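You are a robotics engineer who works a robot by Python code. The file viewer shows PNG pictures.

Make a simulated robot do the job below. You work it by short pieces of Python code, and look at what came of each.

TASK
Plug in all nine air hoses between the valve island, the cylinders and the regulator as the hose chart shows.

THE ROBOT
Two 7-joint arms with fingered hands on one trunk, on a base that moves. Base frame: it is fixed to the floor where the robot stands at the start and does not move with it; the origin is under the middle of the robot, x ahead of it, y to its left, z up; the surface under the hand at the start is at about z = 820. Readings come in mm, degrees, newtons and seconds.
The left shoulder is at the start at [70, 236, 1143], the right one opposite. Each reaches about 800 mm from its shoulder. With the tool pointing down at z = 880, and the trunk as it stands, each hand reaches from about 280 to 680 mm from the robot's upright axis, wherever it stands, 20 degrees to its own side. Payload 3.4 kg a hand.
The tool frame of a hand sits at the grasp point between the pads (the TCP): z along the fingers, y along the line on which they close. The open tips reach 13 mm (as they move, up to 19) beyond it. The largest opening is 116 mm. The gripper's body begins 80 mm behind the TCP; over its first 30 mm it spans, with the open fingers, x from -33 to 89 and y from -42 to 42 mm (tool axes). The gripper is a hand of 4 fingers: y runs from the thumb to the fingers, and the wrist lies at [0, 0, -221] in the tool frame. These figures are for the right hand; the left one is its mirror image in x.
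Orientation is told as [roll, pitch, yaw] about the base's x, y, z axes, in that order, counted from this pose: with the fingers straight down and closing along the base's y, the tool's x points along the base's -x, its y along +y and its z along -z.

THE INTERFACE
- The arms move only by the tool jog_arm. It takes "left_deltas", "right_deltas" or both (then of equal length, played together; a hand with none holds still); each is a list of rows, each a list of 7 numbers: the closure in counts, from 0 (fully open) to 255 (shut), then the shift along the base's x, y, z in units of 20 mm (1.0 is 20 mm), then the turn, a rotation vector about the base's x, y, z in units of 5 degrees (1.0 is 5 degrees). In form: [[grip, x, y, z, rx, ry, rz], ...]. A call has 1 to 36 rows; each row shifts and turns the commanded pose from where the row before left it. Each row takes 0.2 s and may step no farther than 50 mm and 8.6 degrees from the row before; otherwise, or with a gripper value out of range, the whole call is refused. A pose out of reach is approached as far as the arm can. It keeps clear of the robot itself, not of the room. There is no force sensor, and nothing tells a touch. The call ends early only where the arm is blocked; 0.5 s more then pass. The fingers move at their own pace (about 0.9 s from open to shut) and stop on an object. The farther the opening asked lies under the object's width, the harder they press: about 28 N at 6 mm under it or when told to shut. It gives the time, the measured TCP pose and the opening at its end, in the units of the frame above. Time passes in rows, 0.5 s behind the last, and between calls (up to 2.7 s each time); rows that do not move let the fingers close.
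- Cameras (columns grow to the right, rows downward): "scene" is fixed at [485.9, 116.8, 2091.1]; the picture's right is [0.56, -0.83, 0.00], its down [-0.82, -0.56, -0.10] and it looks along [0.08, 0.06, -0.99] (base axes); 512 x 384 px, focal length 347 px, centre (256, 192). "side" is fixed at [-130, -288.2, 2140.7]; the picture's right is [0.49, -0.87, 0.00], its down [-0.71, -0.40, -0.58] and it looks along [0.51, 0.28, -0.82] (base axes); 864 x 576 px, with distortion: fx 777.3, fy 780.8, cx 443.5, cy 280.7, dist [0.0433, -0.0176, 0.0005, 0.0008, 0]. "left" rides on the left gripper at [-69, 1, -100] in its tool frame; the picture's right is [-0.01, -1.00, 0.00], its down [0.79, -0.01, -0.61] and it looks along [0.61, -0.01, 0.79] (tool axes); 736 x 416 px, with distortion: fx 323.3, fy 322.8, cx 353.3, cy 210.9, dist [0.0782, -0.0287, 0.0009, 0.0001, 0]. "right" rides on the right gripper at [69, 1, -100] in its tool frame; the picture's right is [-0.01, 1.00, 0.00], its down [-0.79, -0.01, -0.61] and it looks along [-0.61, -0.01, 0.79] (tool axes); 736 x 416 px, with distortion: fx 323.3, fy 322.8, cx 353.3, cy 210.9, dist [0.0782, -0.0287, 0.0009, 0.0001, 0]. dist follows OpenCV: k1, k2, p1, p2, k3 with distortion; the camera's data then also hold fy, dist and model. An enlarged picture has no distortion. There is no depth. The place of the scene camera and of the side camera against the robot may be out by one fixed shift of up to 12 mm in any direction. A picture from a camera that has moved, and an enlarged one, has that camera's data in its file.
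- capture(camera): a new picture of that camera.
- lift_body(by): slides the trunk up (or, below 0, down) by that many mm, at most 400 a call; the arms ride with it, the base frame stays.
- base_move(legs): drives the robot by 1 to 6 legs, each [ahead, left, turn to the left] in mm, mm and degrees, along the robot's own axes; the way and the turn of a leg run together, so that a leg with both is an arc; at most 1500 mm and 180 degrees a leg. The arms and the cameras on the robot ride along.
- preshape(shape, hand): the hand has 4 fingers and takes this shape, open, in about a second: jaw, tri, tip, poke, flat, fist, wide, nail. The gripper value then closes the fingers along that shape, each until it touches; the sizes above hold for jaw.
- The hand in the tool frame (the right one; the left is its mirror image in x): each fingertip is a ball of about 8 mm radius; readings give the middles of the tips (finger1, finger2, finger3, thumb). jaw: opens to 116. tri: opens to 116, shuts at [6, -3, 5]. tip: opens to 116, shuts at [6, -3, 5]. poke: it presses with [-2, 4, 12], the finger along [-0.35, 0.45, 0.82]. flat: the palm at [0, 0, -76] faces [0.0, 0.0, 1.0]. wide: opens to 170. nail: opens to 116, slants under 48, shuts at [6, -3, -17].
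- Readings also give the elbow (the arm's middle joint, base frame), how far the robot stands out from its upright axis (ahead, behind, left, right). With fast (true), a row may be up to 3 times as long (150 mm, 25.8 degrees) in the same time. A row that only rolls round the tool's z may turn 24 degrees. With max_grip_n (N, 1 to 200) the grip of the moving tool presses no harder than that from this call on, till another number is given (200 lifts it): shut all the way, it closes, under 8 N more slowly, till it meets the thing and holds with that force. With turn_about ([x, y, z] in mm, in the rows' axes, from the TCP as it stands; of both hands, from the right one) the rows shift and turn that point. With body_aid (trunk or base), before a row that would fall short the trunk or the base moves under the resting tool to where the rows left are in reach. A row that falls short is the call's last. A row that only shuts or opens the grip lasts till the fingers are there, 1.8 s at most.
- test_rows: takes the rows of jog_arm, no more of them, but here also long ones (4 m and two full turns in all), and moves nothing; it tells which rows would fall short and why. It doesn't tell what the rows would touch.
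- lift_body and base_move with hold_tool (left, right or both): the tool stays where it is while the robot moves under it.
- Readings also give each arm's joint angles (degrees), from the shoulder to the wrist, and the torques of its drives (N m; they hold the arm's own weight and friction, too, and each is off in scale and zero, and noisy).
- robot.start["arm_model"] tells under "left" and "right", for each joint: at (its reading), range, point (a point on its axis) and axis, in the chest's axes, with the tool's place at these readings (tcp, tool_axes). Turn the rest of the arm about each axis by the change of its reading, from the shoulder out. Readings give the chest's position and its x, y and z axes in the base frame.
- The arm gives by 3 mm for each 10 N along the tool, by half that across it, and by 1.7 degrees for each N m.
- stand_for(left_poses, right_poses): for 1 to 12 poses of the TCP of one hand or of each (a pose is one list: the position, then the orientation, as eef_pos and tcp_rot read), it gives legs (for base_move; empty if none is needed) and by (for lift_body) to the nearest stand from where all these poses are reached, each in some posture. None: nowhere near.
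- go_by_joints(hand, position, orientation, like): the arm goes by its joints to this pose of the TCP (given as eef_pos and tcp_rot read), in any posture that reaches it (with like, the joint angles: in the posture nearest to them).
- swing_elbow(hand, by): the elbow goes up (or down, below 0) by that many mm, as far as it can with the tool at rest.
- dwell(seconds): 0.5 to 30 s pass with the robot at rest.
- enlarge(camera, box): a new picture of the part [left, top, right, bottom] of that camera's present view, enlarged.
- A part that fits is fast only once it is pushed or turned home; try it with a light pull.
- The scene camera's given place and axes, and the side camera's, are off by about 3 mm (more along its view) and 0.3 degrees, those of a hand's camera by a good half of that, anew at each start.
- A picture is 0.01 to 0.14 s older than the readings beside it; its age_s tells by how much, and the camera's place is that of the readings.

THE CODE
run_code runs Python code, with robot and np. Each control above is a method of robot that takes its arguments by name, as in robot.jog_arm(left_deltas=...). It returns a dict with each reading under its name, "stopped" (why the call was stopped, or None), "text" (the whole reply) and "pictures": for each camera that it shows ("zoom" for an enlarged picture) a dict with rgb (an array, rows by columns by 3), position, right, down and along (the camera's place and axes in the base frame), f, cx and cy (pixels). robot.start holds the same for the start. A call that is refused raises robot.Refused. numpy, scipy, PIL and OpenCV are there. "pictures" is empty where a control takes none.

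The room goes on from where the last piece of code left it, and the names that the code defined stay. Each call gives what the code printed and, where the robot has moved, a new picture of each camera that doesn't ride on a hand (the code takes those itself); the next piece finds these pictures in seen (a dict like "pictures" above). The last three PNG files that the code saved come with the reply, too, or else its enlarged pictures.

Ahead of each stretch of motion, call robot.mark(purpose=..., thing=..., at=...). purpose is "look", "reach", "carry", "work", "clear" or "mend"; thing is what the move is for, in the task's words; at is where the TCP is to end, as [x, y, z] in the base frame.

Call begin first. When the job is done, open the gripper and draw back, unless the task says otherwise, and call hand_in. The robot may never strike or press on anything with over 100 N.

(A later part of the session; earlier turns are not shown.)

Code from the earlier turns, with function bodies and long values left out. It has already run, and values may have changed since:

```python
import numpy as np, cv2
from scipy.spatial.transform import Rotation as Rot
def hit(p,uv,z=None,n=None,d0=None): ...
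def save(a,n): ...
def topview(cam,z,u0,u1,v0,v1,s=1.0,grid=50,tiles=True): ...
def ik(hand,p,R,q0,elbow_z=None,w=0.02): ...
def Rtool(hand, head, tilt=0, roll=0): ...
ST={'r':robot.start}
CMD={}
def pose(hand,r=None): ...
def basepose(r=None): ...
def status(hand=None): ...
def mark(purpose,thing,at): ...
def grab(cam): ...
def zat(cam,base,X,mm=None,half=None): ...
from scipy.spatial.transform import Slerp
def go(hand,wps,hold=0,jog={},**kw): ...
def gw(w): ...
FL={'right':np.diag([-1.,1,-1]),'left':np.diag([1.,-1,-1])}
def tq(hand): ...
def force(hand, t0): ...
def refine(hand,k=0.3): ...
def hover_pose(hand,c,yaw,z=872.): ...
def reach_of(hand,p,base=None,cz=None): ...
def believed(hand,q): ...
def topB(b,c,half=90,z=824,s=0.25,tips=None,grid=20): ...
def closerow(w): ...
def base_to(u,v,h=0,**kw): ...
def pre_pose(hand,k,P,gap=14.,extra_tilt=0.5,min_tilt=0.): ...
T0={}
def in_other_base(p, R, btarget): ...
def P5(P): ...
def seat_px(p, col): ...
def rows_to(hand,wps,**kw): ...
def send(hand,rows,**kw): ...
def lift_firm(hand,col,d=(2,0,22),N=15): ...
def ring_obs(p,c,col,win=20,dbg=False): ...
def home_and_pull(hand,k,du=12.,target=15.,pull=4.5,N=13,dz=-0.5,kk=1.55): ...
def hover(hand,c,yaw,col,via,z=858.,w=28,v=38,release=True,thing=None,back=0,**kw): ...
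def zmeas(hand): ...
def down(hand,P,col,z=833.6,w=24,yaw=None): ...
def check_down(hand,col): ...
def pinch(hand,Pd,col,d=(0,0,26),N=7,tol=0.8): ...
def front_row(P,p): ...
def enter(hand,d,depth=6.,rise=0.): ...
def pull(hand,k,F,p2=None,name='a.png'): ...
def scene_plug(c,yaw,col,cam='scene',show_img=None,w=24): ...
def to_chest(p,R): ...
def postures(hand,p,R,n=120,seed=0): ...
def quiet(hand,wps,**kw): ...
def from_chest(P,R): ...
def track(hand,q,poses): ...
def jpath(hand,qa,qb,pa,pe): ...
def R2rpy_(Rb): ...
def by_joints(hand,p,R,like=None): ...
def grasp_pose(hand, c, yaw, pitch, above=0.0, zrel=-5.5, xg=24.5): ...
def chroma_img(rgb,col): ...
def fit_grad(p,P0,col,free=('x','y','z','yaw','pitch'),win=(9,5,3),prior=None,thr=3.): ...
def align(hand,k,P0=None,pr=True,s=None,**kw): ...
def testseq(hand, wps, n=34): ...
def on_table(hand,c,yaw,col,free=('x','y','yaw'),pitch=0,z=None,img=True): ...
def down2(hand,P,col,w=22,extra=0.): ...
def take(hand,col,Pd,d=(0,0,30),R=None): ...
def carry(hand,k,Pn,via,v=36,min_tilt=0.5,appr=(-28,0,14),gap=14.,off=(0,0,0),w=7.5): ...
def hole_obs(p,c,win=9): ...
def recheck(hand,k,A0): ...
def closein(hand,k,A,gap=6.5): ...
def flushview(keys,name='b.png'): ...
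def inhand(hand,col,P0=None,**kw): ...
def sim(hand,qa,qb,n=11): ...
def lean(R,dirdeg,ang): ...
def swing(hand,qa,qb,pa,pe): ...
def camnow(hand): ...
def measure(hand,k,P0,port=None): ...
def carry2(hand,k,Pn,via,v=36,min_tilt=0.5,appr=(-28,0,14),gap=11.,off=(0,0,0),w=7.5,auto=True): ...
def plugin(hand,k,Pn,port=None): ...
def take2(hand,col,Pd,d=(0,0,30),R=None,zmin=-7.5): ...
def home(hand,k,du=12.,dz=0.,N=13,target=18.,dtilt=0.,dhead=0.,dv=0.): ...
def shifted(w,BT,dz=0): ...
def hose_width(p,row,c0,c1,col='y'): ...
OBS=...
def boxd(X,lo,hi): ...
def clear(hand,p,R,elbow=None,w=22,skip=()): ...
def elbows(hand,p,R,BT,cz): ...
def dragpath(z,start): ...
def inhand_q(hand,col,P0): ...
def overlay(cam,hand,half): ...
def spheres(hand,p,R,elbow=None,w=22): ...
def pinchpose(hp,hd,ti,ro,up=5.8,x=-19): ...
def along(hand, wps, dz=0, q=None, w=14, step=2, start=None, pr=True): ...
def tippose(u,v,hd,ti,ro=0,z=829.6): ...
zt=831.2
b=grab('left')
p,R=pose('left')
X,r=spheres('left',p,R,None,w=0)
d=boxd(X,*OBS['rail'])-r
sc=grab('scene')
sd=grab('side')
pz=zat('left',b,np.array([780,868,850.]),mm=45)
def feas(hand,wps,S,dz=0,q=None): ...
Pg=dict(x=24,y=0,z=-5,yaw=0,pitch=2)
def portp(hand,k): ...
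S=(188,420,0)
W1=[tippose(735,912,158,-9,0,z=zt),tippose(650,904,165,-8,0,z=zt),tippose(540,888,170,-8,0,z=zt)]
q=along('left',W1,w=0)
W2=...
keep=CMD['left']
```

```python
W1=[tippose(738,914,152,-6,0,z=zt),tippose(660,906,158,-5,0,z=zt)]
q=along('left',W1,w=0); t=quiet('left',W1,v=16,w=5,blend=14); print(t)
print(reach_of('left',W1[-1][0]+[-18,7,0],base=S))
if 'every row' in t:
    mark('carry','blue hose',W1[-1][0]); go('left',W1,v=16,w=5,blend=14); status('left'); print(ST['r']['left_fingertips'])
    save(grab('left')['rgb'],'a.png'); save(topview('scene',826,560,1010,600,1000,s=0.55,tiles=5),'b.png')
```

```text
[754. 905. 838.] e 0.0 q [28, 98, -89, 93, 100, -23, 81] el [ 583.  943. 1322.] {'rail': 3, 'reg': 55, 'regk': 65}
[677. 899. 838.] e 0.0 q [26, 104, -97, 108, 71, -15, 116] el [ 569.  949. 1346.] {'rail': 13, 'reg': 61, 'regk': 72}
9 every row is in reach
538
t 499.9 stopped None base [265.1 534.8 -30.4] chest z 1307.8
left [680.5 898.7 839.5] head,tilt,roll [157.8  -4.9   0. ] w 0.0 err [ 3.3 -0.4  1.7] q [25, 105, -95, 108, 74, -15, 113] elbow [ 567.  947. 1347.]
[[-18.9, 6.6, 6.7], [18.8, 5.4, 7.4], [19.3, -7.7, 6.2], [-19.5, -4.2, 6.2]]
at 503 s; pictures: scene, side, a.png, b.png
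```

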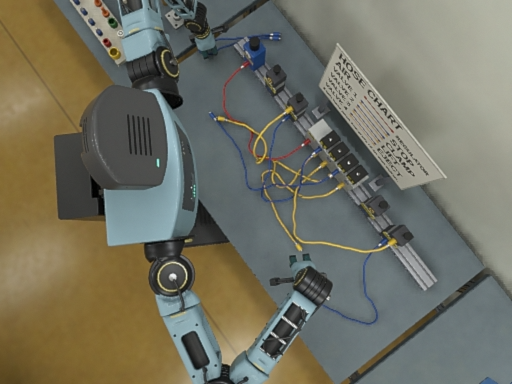

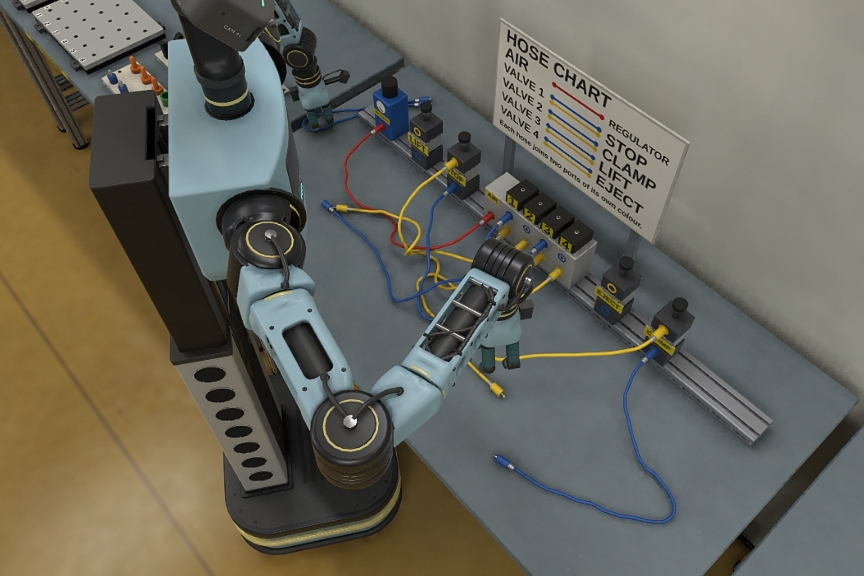

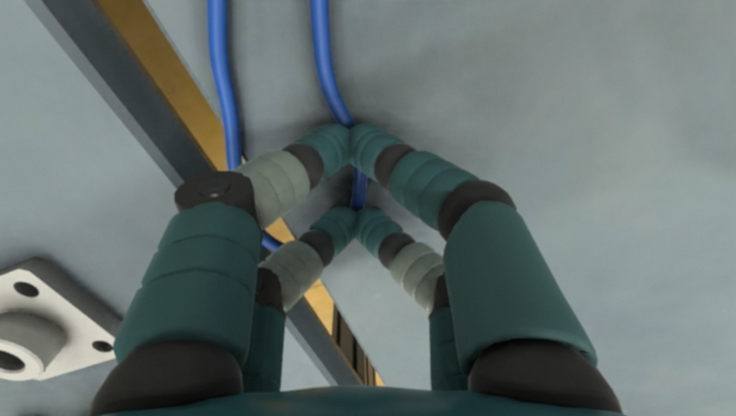

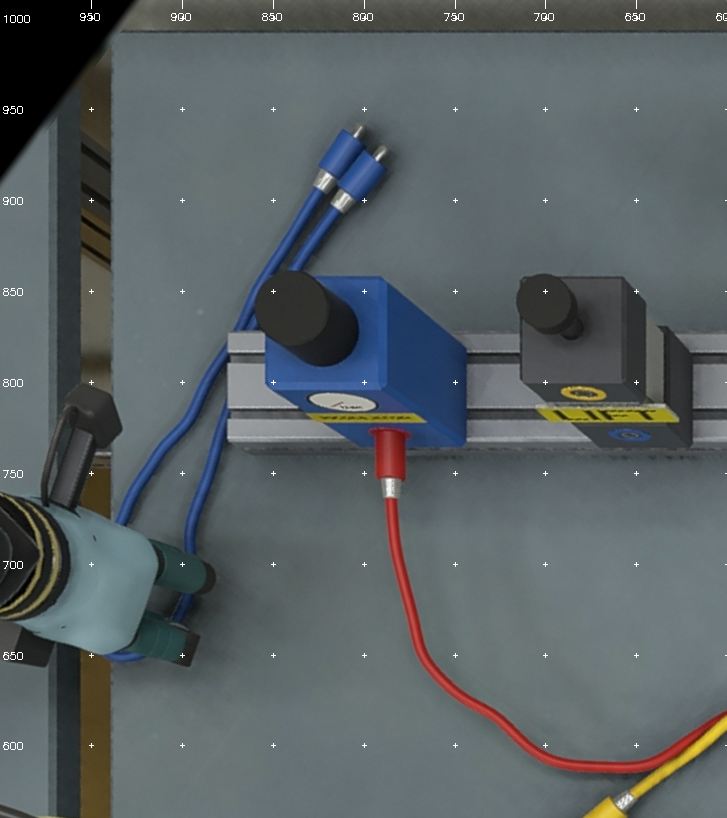

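```python
S=(192,425,0); b=basepose()
for s in np.linspace(0,1,4):
    B=b+(np.array(S)-b)*s; Rz=Rot.from_euler('z',B[2]-b[2],degrees=True).as_matrix(); p,R=CMD['right']
    pn=Rz@(p-[b[0],b[1],0])+[B[0],B[1],0]; print(B.round(),pn.round(),clear('right',pn,Rz@R),reach_of('left',CMD['left'][0]+[-18,7,0],base=B))
mark('carry','blue hose',CMD['left'][0]); r=base_to(*S,hold_tool='left'); status(); print(r['left_fingertips'])
save(grab('left')['rgb'],'a.png')
```

```text
[265. 535. -30.] [ 441.   88. 1070.] {'island': 291, 'rail': 349, 'board': 362} 387
[241. 498. -20.] [ 493.   90. 1070.] {'island': 246, 'board': 307, 'rail': 310} 425
[216. 462. -10.] [ 536.  104. 1070.] {'island': 207, 'board': 261, 'rail': 281} 473
[192. 425.   0.] [ 570.  129. 1070.] {'island': 176, 'board': 227, 'rail': 261} 530
t 508.1 stopped None base [200.  421.4   0.1] chest z 1312.2
left [679.3 898.  839.7] head,tilt,roll [158.   -4.3   0.2] w 0.0 err [-0.4  0.5  1.4] q [48, 58, -73, 59, 83, -58, 67] elbow [ 396.  876. 1208.]
right [ 571.2  126.7 1072.2] head,tilt,roll [-0.3 -0.3  0.2] w 27.3 err [-1.4 -0.3  1.4] q [73, 79, -76, 126, 86, -90, -43] elbow [ 341.  -75. 1298.]
[[-18.9, 6.6, 6.7], [19.5, 3.9, 6.3], [19.3, -7.7, 6.2], [-19.5, -4.2, 6.2]]
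at 509 s; pictures: scene, side, a.png
```

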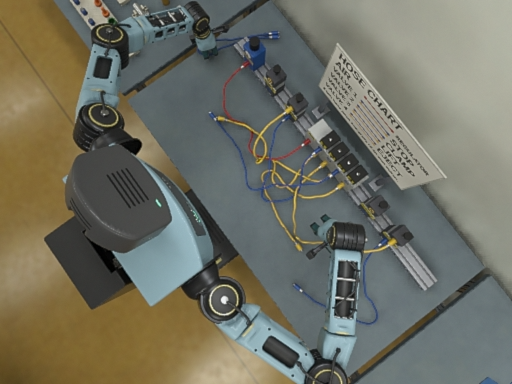

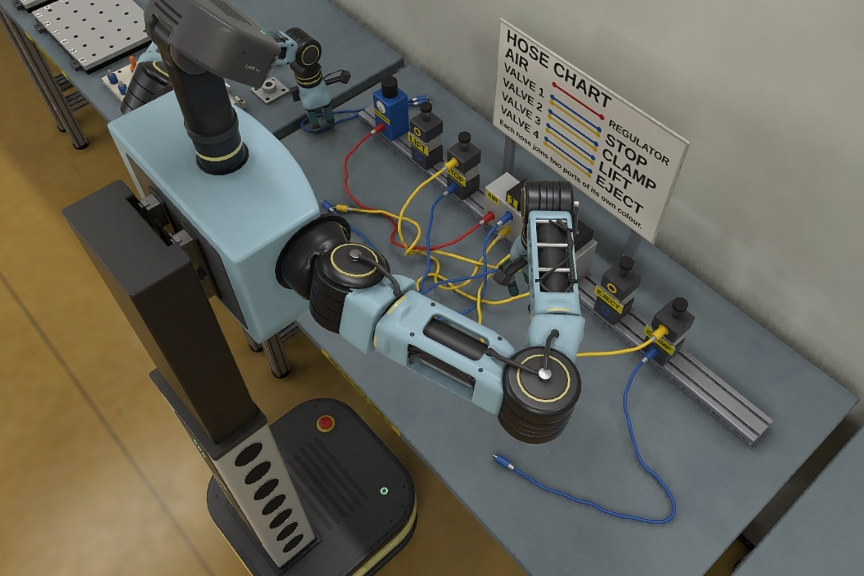

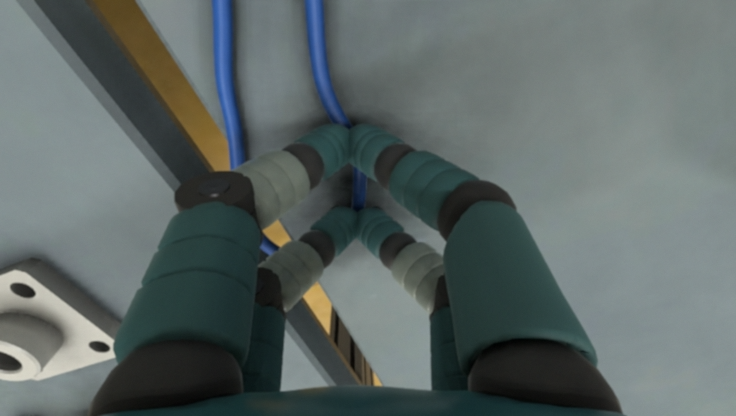

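```python
W1=[tippose(600,906,162,-5,0,z=zt-0.4),tippose(470,895,170,-5,0,z=zt-0.4)]
q=along('left',W1,w=0); t=quiet('left',W1,v=18,w=5,blend=14); print(t)
if 'every row' in t:
    mark('carry','blue hose',W1[-1][0]); go('left',W1,v=18,w=5,blend=14); status('left'); print(ST['r']['left_fingertips'])
    save(grab('left')['rgb'],'a.png'); save(topview('scene',826,400,900,600,1000,s=0.55,tiles=5),'b.png')
```

```text
[618. 900. 837.] e 0.0 q [41, 71, -75, 77, 83, -51, 78] el [ 348.  908. 1230.] {'reg': 75, 'rail': 84, 'regk': 88}
[488. 892. 837.] e 0.0 q [31, 91, -82, 104, 74, -35, 101] el [ 281.  933. 1295.] {'reg': 114, 'rail': 125, 'regk': 127}
12 every row is in reach
t 514.4 stopped None base [200.  421.5   0.1] chest z 1312.2
left [488.  890.3 839.5] head,tilt,roll [169.8  -4.3   0.3] w 0.0 err [-0.2 -1.5  2.1] q [28, 91, -79, 104, 74, -36, 100] elbow [ 281.  936. 1297.]
[[-19.2, 7.0, 5.7], [18.9, 7.0, 6.6], [19.3, -7.7, 6.2], [-18.4, -6.1, 5.8]]
at 518 s; pictures: scene, side, a.png, b.png
```

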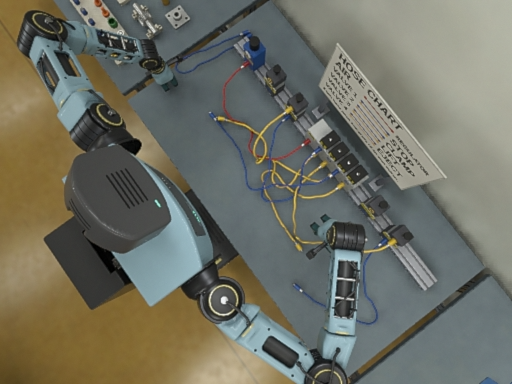

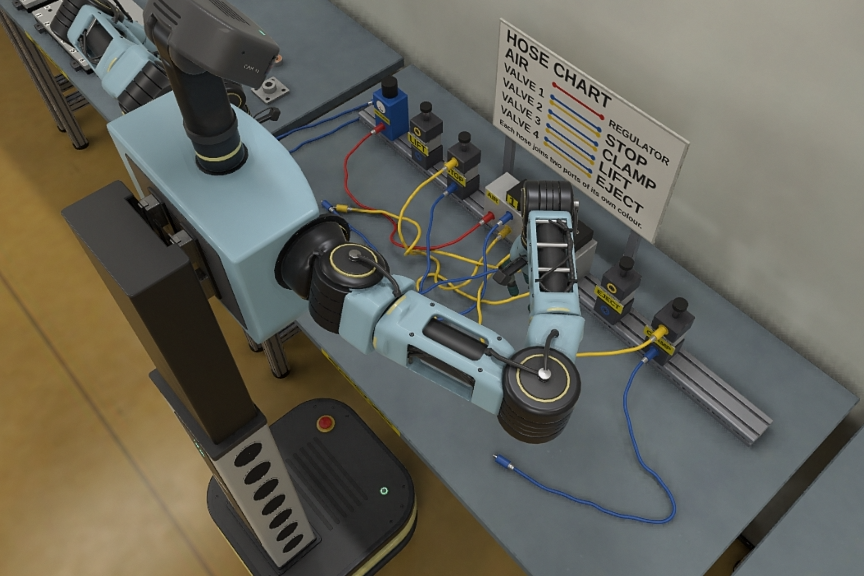

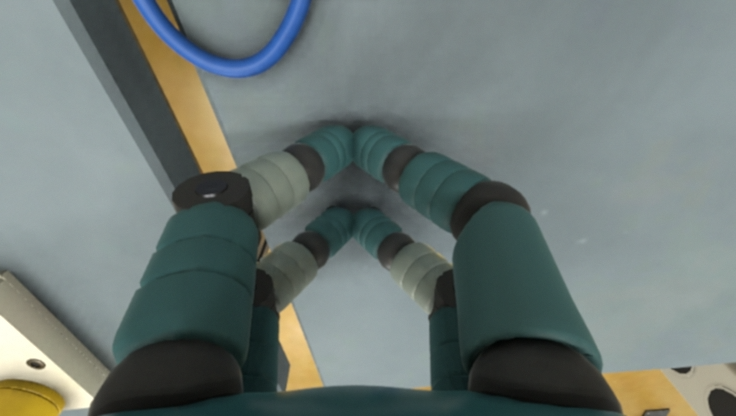

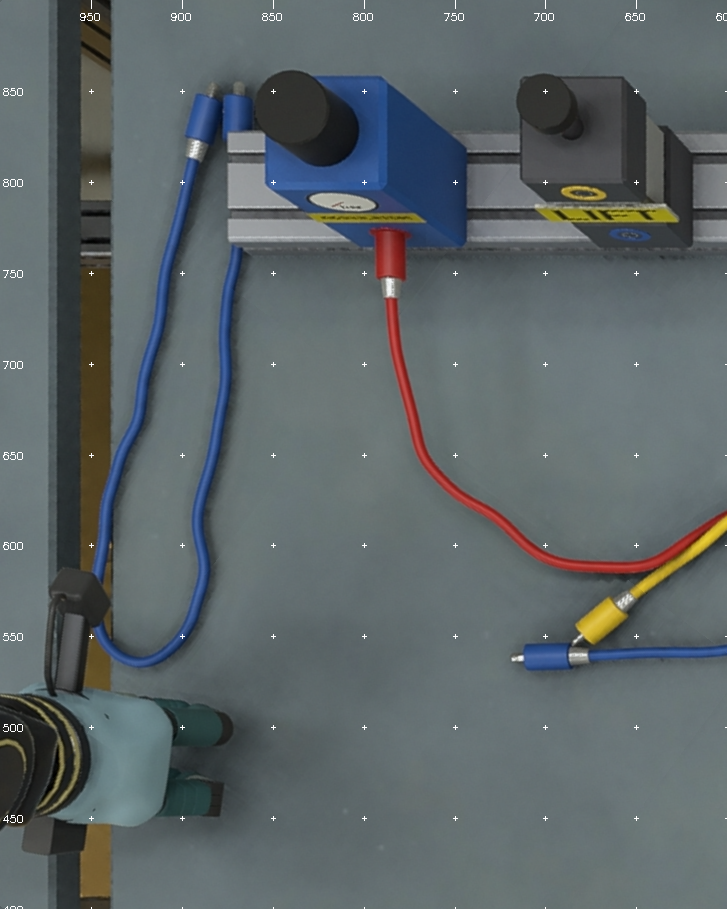

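```python
sc=grab('scene'); pz=zat('scene',sc,np.array([810,872,828.]),half=43)
save(topB(pz,[800,872],half=75,z=828,s=0.2,grid=10),'a.png'); save(cv2.resize(pz['rgb'],None,fx=2,fy=2,interpolation=cv2.INTER_CUBIC),'b.png')
print(sc['position'])
im=topB(pz,[800,872],half=75,z=850,s=0.2,grid=10); save(im,'c.png')
```

```text
[ 421.40111544  268.63013588 2091.1       ]
at 520 s; pictures: a.png, b.png, c.png
```

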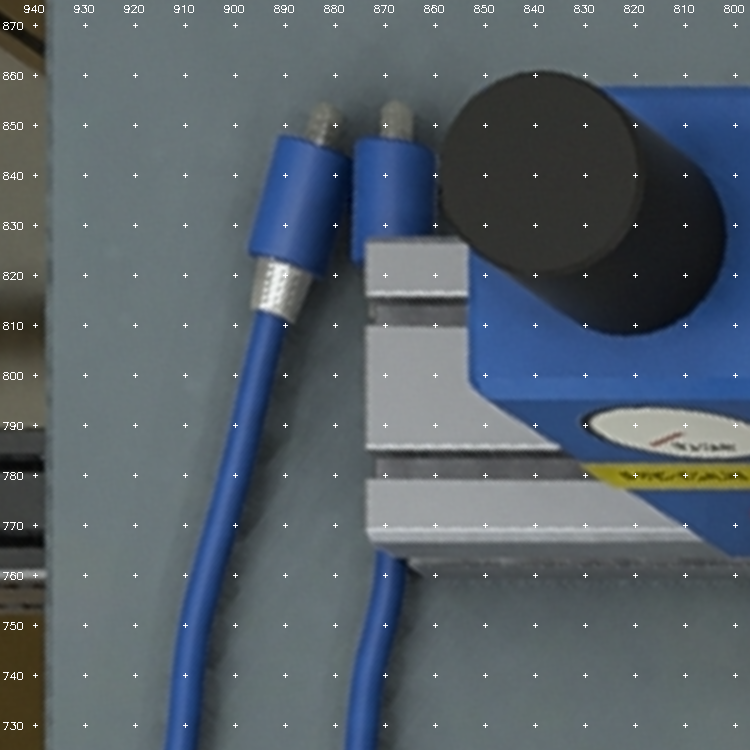

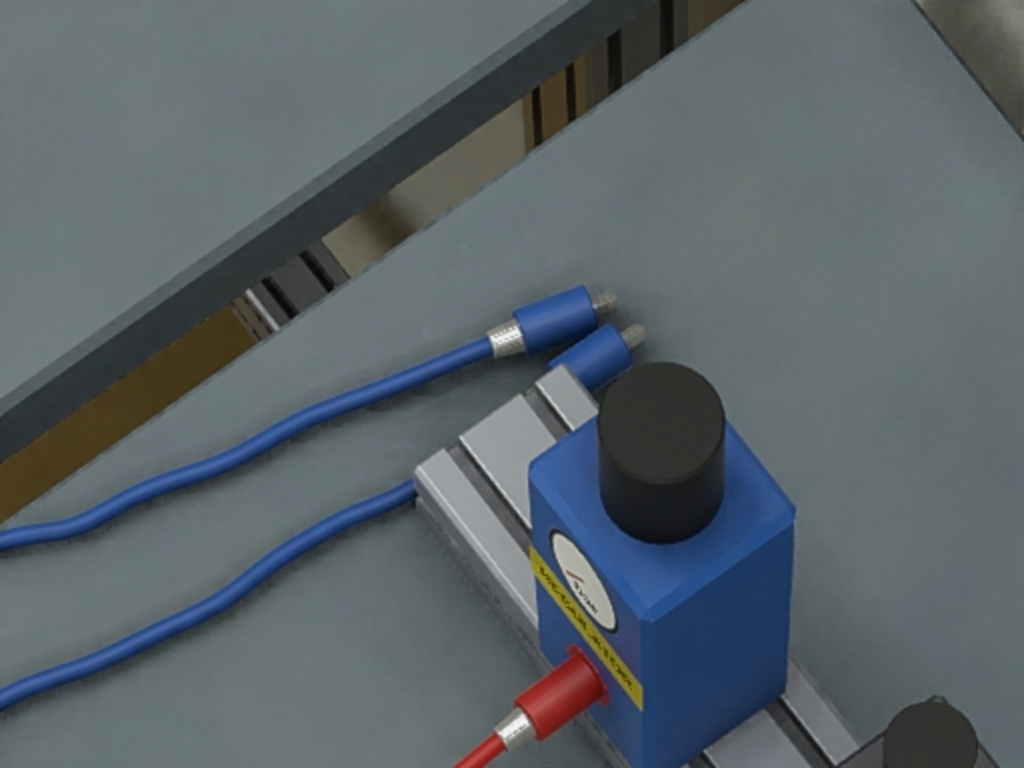

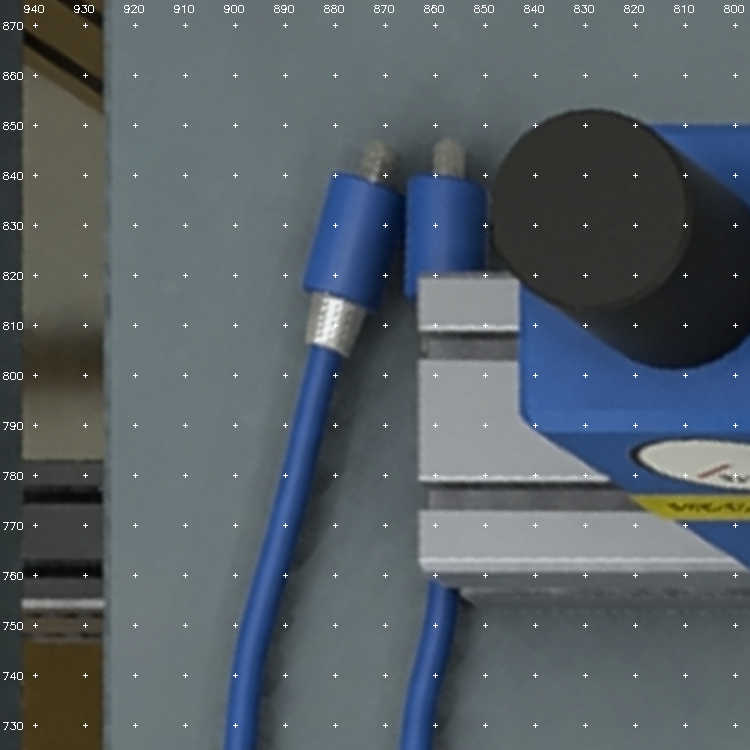

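```python
p0,Rc=CMD['left']
g,Rg=tippose(712,876,172,-25,0,z=829.3)
W=[(p0+[4,0,22],Rc,gw(14)),((620,882,872),Rtool('left',171,-15,0),gw(14)),(g+[-4,0,22],Rg,gw(14))]
rest=[(g,Rg),tippose(732,873,175,-25,0,z=829.3),tippose(733,902,165,-25,0,z=829.3),tippose(660,900,170,-15,0,z=829.3)]
q=along('left',W+rest,w=14); t=testseq('left',W+rest); print(t)
if 'every row' in t:
    mark('mend','blue hose',g); go('left',W,v=32,blend=12); status('left'); print(refine('left',0.5))
    b=believed('left',grab('left')); save(b['rgb'],'a.png')
    M=Rg@FL['left']; save(topB(b,[735,880],half=80,z=823.5,s=0.25,tips=[g+M@[19,y,-5] for y in(15,-15)]),'b.png')
```

```text
[492. 892. 859.] e 0.0 q [29, 94, -78, 107, 75, -38, 100] el [ 275.  934. 1308.] {'reg': 199, 'regk': 210, 'rail': 212}
[620. 882. 872.] e 0.0 q [36, 80, -71, 93, 77, -41, 97] el [ 315.  925. 1260.] {'reg': 107, 'rail': 109, 'regk': 116}
[723. 874. 864.] e 0.0 q [41, 65, -69, 73, 77, -37, 90] el [ 365.  896. 1214.] {'rail': 12, 'reg': 39, 'regk': 68}
[727. 874. 842.] e 0.0 q [40, 61, -69, 68, 79, -35, 87] el [ 374.  886. 1200.] {'rail': 0, 'reg': 36, 'regk': 68}
[747. 872. 842.] e 0.0 q [43, 57, -69, 63, 77, -36, 90] el [ 389.  874. 1193.] {'rail': -8, 'reg': 26, 'regk': 63}
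[748. 898. 842.] e 0.0 q [42, 54, -63, 52, 91, -40, 60] el [ 395.  867. 1187.] {'rail': -4, 'reg': 39, 'regk': 76}
[677. 897. 839.] e 0.0 q [39, 65, -68, 70, 81, -45, 83] el [ 360.  897. 1212.] {'rail': 22, 'reg': 64, 'regk': 88}
10 every row is in reach
t 524.9 stopped None base [200.  421.5   0.1] chest z 1312.6
left [723.6 875.3 862.9] head,tilt,roll [171.9 -24.1   0.3] w 13.1 err [ 0.6  1.4 -1. ] q [42, 65, -70, 74, 78, -37, 90] elbow [ 365.  896. 1216.]
[ 0.1  0.5 -0.8]
at 525 s; pictures: scene, side, a.png, b.png
```

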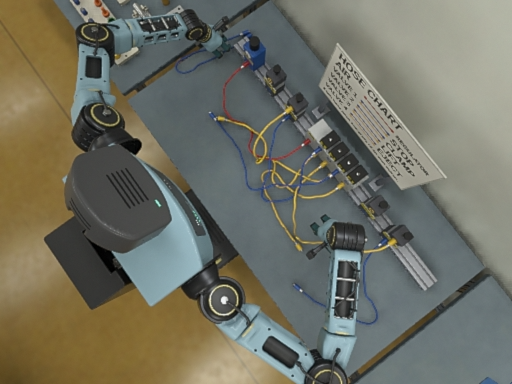

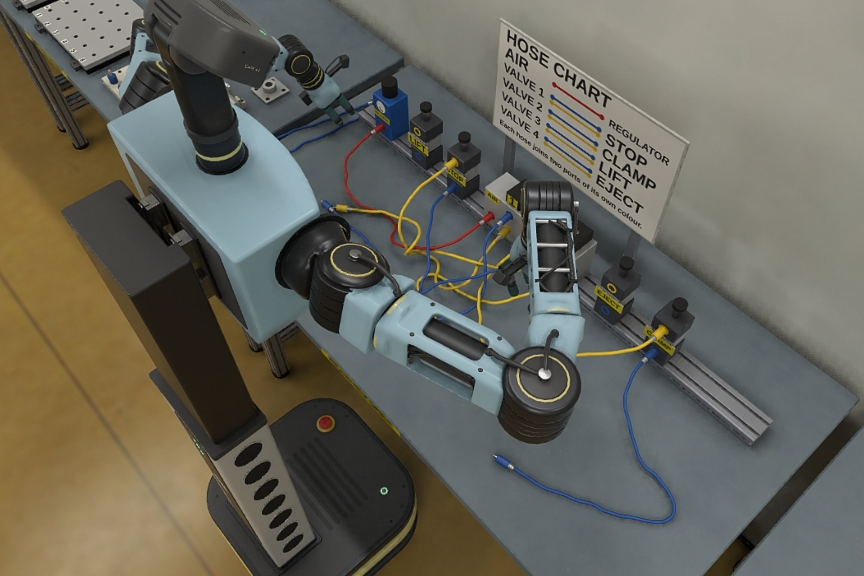

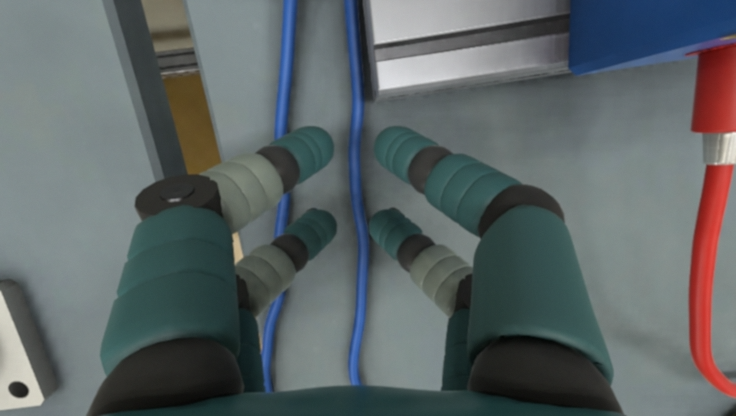

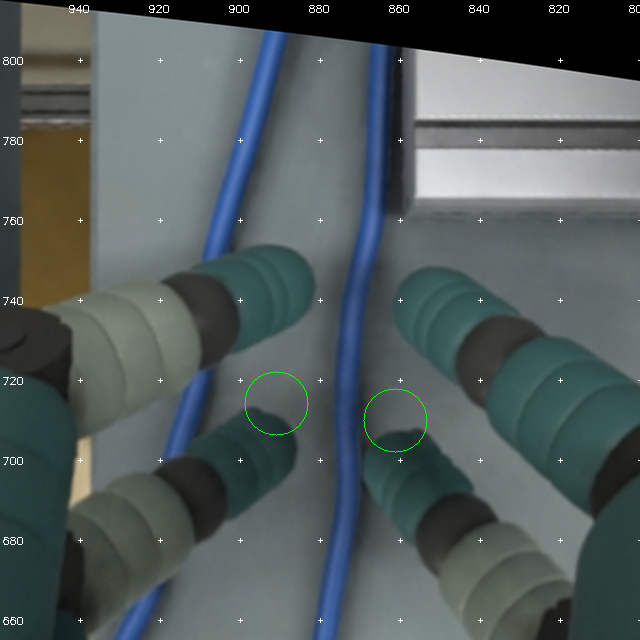

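```python
status('left')
OBS['rail']=([761,-262,820],[821,862,851])
g,Rg=tippose(700,873.5,175,-26,0,z=829.3)
sw=[tippose(717,875,175,-26,0,z=830.6),tippose(724,890,171,-26,0,z=830.6),tippose(724,903,166,-26,0,z=830.6)]
q=along('left',[(g+[0,0,10],Rg),(g,Rg)],w=14); along('left',sw,w=0,q=q,start=(g,Rg))
cl=min(min(clear('left',p,R,w=0).values()) for p,R in sw); t=testseq('left',[(g,Rg)]+sw); print(cl,t)
if 'every row' in t and cl>=2:
    mark('mend','blue hose',g); T0['left']=tq('left')
    go('left',[(g+[0,0,11],Rg),(g,Rg)],v=11,ease=False,blend=4); status('left'); print(force('left',T0['left']))
    T0['left']=tq('left')
    send('left',[[255.,0,0,0,0,0,0]],max_grip_n=4); print(ST['r']['left_fingertips'],force('left',T0['left']))
    save(grab('left')['rgb'],'a.png')
```

```text
t 524.9 stopped None base [200.  421.5   0.1] chest z 1312.6
left [723.6 875.3 862.9] head,tilt,roll [171.9 -24.1   0.3] w 13.1 err [ 0.5  1.1 -0.5] q [42, 65, -70, 74, 78, -37, 90] elbow [ 365.  896. 1216.]
[715. 872. 852.] e 0.0 q [39, 66, -70, 75, 73, -33, 98] el [ 361.  897. 1213.] {'rail': 18, 'reg': 40, 'regk': 70}
[715. 872. 842.] e 0.0 q [39, 64, -71, 73, 73, -32, 97] el [ 363.  894. 1208.] {'rail': 20, 'reg': 42, 'regk': 71}
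[732. 874. 843.] e 0.0 q [41, 61, -70, 68, 76, -34, 93] el [ 375.  885. 1202.] {'rail': 2, 'reg': 36, 'regk': 68}
[739. 888. 843.] e 0.0 q [41, 59, -68, 62, 84, -35, 78] el [ 381.  880. 1197.] {'rail': 3, 'reg': 41, 'regk': 74}
[738. 899. 843.] e 0.0 q [40, 58, -65, 57, 92, -37, 63] el [ 384.  877. 1193.] {'rail': 7, 'reg': 53, 'regk': 85}
2 2 every row is in reach
t 526.0 stopped None base [200.  421.5   0.1] chest z 1312.6
left [716.4 872.1 842.9] head,tilt,roll [174.5 -25.2   0. ] w 13.2 err [ 1.6 -0.1  0.8] q [39, 64, -70, 74, 74, -33, 96] elbow [ 364.  894. 1210.]
[-0.9  0.3 -1.2]
[[-18.3, 8.2, 5.4], [18.6, 4.9, 6.1], [18.7, -8.2, 6.3], [-19.3, -4.4, 6.1]] [ 2.   1.9 -3.1]
at 528 s; pictures: scene, side, a.png
```

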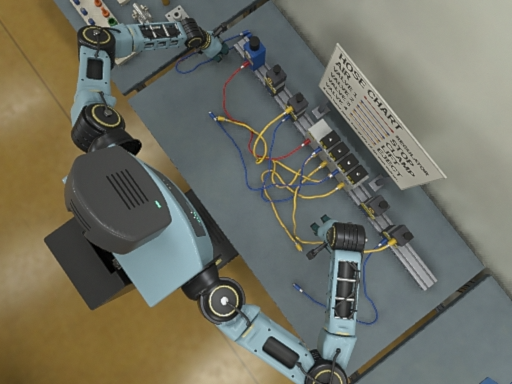

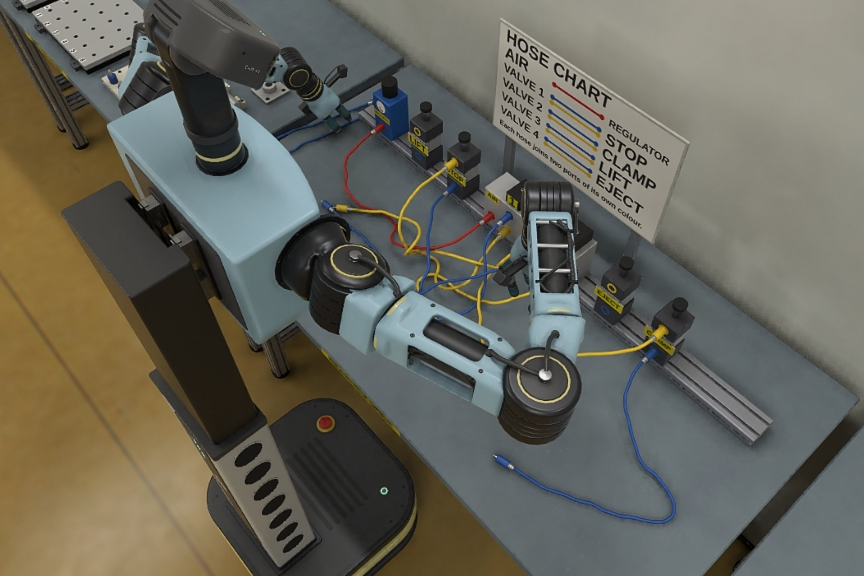

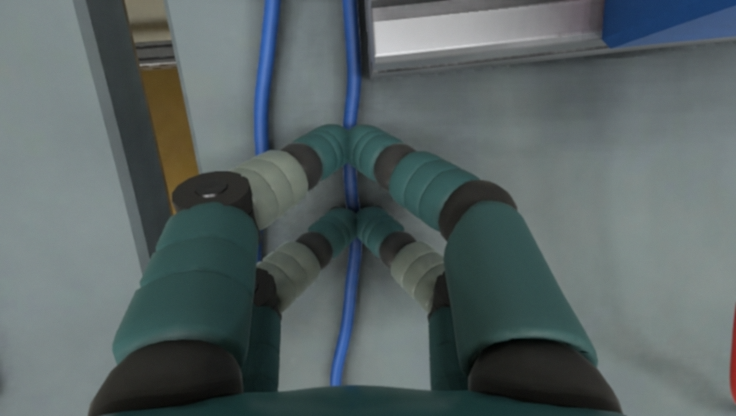

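```python
sw=[tippose(716,877,175,-26,0,z=830.0),tippose(724,892,171,-26,0,z=830.0),tippose(725,903,166,-26,0,z=830.0)]
print([clear('left',p,R,w=0) for p,R in sw])
mark('mend','blue hose',sw[-1][0]); go('left',sw,v=7,w=3,blend=3,ease=False); status('left'); print(ST['r']['left_fingertips'],force('left',T0['left']))
sc=grab('scene'); pz=zat('scene',sc,np.array([800,880,828.]),half=43)
save(topB(pz,[800,880],half=75,z=828,s=0.2,grid=10),'b.png'); save(grab('left')['rgb'],'a.png')
```

```text
[{'rail': 4, 'reg': 38, 'regk': 70}, {'rail': 5, 'reg': 49, 'regk': 82}, {'rail': 10, 'reg': 59, 'regk': 90}]
t 530.1 stopped None base [200.  421.5   0.1] chest z 1312.2
left [739.2 898.9 844.3] head,tilt,roll [166.  -25.2   0.3] w 0.0 err [-0.2 -0.5  1.5] q [41, 58, -65, 57, 91, -38, 64] elbow [ 382.  877. 1194.]
[[-18.3, 8.2, 5.4], [19.2, 4.6, 4.4], [19.0, -7.0, 5.3], [-18.2, -2.6, 5.9]] [0.7 1.8 0.1]
at 532 s; pictures: scene, side, b.png, a.png
```

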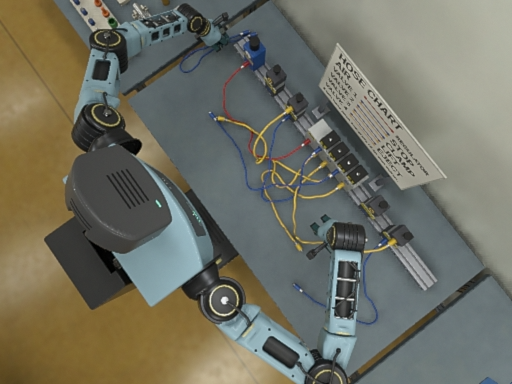

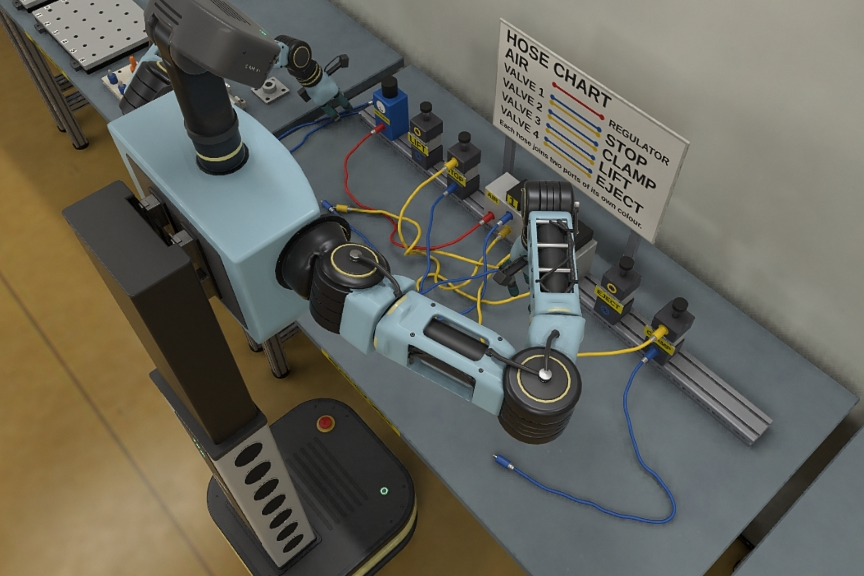

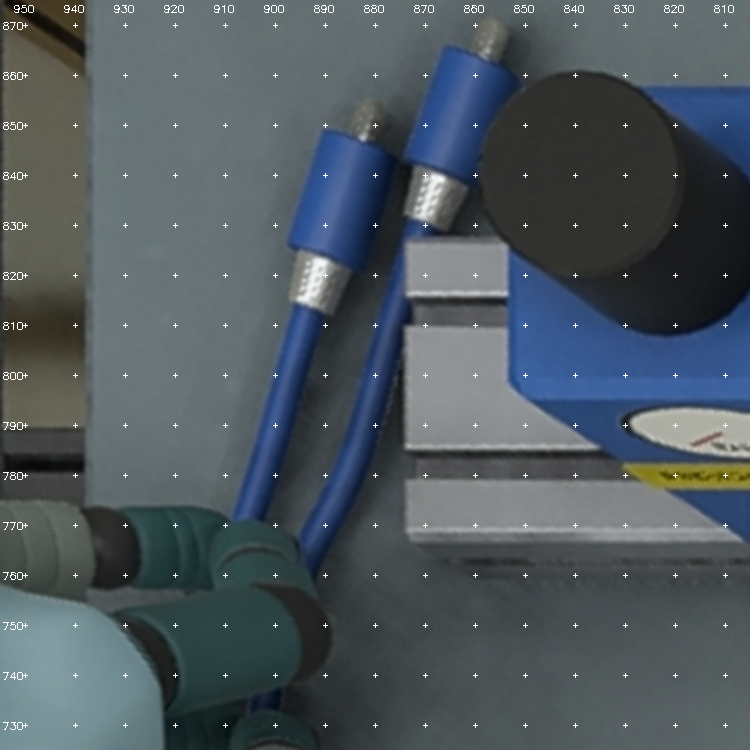

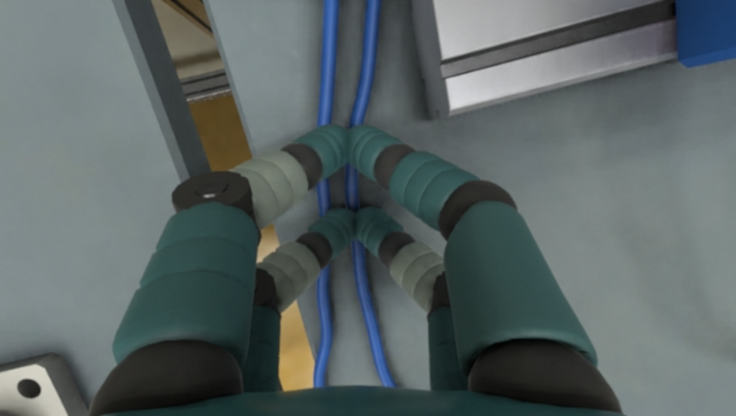

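```python
sw=[tippose(700,908,165,-24,0,z=829.8),tippose(665,907,168,-20,0,z=829.8)]
mark('carry','blue hose',sw[-1][0]); go('left',sw,v=9,w=3,blend=3,ease=False); status('left'); print(ST['r']['left_fingertips'],force('left',T0['left']))
save(topview('scene',826,480,900,760,1000,s=0.45,tiles=6),'b.png'); save(grab('left')['rgb'],'a.png')
```

```text
t 534.0 stopped None base [200.  421.5   0.1] chest z 1312.2
left [682.2 902.7 841.5] head,tilt,roll [167.5 -19.6   0. ] w 0.0 err [ 1.4 -1.   0.5] q [37, 68, -67, 72, 85, -39, 77] elbow [ 352.  905. 1217.]
[[-18.3, 8.2, 5.4], [19.1, 4.7, 5.9], [19.0, -7.0, 5.3], [-18.2, -2.6, 5.9]] [-4.7  0.7  1.5]
at 537 s; pictures: scene, side, b.png, a.png
```

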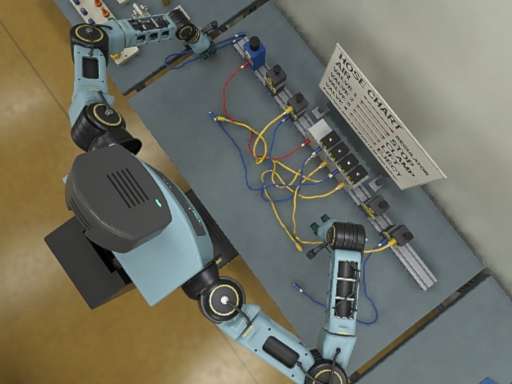

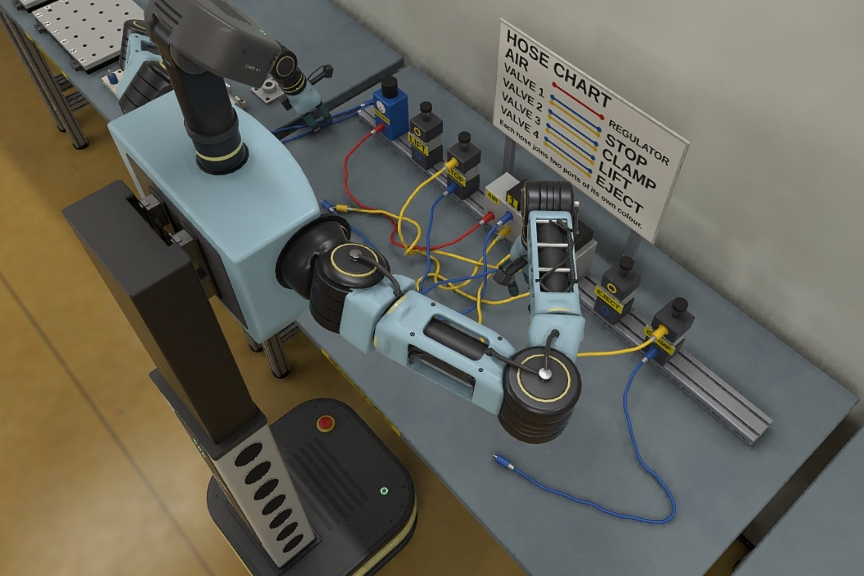

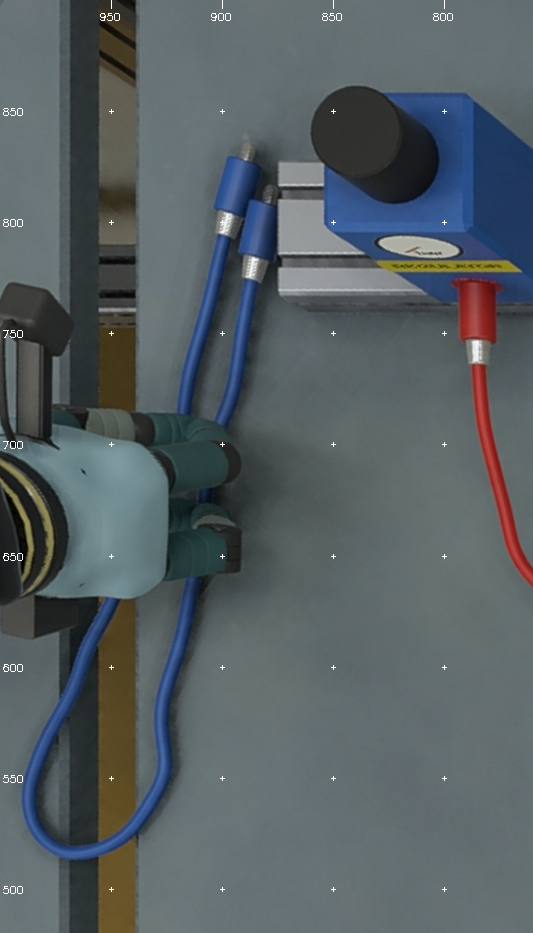

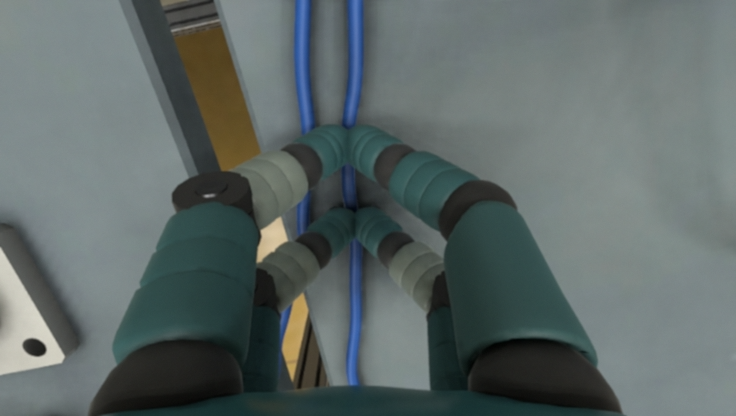

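```python
z2=830.0
W=[tippose(642,872,172,-16,0,z=z2),tippose(575,838,178,-12,0,z=z2),tippose(480,795,178,-9,0,z=z2)]
q=along('left',W,w=0); t=quiet('left',W,v=16,w=4,blend=12); print(t)
if 'every row' in t:
    mark('carry','blue hose',W[-1][0]); go('left',W,v=16,w=4,blend=12); status('left'); print(ST['r']['left_fingertips'])
    save(topview('scene',826,380,880,640,1060,s=0.55,tiles=5),'b.png'); save(grab('left')['rgb'],'a.png')
```

```text
[659. 870. 840.] e 0.0 q [36, 69, -69, 81, 74, -42, 96] el [ 346.  906. 1221.] {'rail': 66, 'reg': 69, 'regk': 82}
[593. 837. 839.] e 0.0 q [32, 77, -72, 98, 63, -43, 119] el [ 319.  919. 1242.] {'reg': 81, 'regk': 94, 'rail': 107}
[498. 794. 838.] e 0.0 q [25, 85, -76, 117, 47, -42, 139] el [ 292.  930. 1270.] {'reg': 120, 'regk': 130, 'rail': 160}
15 every row is in reach
t 542.8 stopped None base [200.  421.5   0.1] chest z 1312.2
left [499.3 793.6 839.8] head,tilt,roll [177.8  -8.5  -0.1] w 0.0 err [ 1.4 -0.8  1.9] q [27, 86, -78, 118, 47, -43, 138] elbow [ 291.  931. 1271.]
[[-18.3, 8.2, 5.4], [19.5, 6.4, 6.1], [19.2, -5.4, 5.4], [-18.2, -2.6, 5.9]]
at 547 s; pictures: scene, side, b.png, a.png
```

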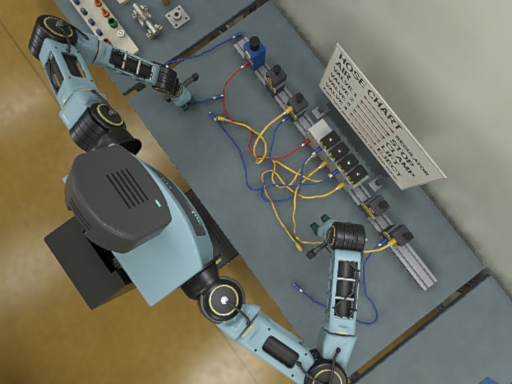

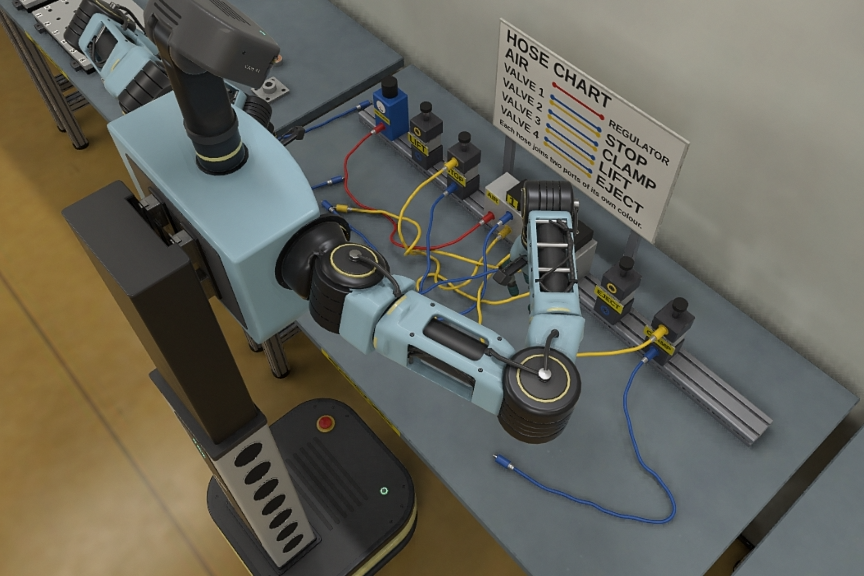

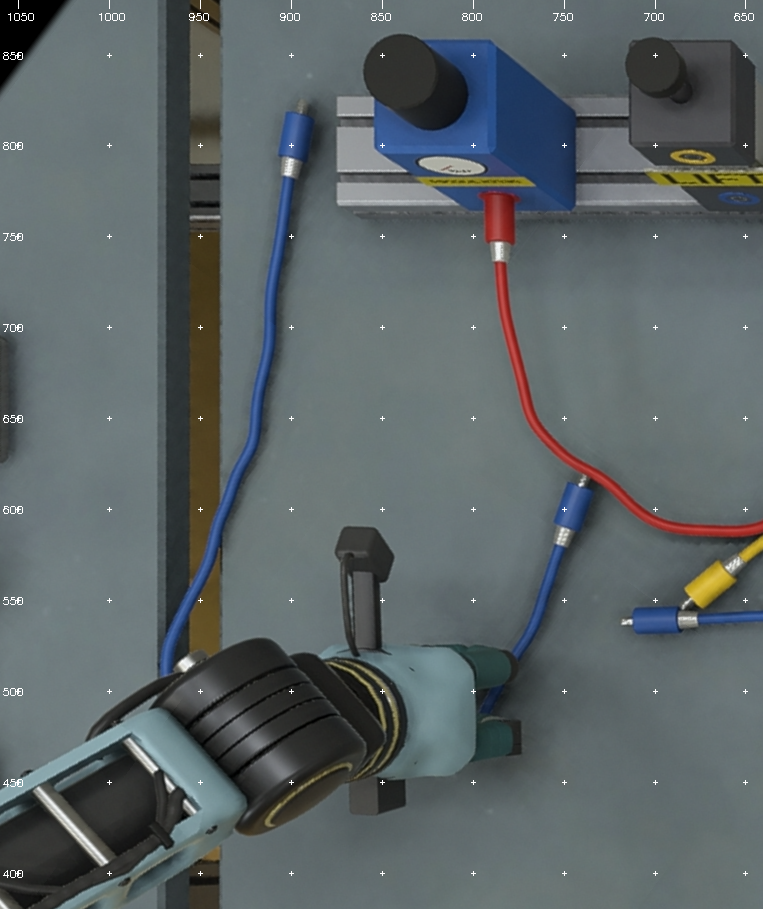

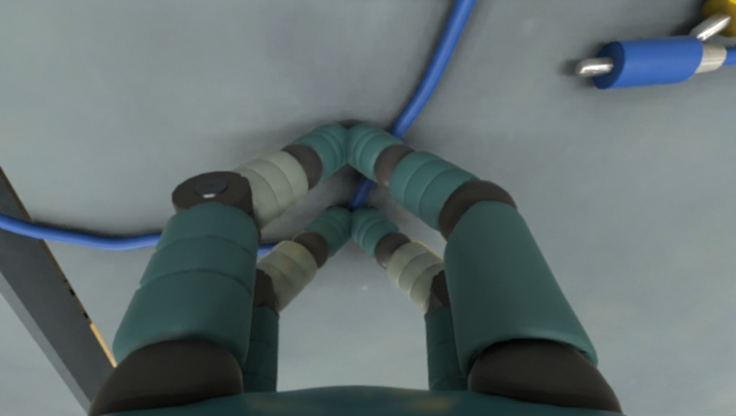

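```python
W=[tippose(415,800,176,-8,0,z=z2),tippose(380,755,170,-7,0,z=z2),tippose(374,660,162,-6,0,z=z2),tippose(374,580,156,-6,0,z=z2)]
q=along('left',W,w=0); t=quiet('left',W,v=18,w=4,blend=14); print(t)
if 'every row' in t:
    mark('carry','blue hose',W[-1][0]); go('left',W,v=18,w=4,blend=14); status('left'); print(ST['r']['left_fingertips'])
    save(topview('scene',826,300,860,440,1040,s=0.6,tiles=5),'b.png'); save(grab('left')['rgb'],'a.png')
```

```text
[433. 799. 838.] e 0.0 q [22, 93, -84, 124, 35, -36, 147] el [ 275.  934. 1299.] {'reg': 214, 'regk': 222, 'rail': 243}
[398. 752. 837.] e 0.0 q [19, 90, -87, 131, 24, -42, 153] el [ 277.  933. 1287.] {'reg': 263, 'regk': 271, 'LIFT': 281}
[391. 654. 837.] e 0.0 q [19, 74, -87, 135, 19, -61, 153] el [ 303.  914. 1214.] {'reg': 283, 'LIFT': 284, 'regk': 292}
[391. 573. 837.] e 0.0 q [21, 56, -89, 132, 17, -75, 152] el [ 330.  870. 1148.] {'LIFT': 287, 'STOP': 289, 'LIFTk': 300}
18 every row is in reach
t 553.8 stopped None base [200.  421.5   0.1] chest z 1312.3
left [392.4 571.7 838.4] head,tilt,roll [155.9  -5.1   0. ] w 11.1 err [ 1.6 -0.8  1.4] q [22, 56, -89, 132, 18, -75, 152] elbow [ 330.  871. 1146.]
[[-19.5, 7.0, 6.0], [18.4, 55.3, 7.1], [19.8, 3.4, 1.9], [-18.1, -5.2, 5.2]]
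at 561 s; pictures: scene, side, b.png, a.png
```

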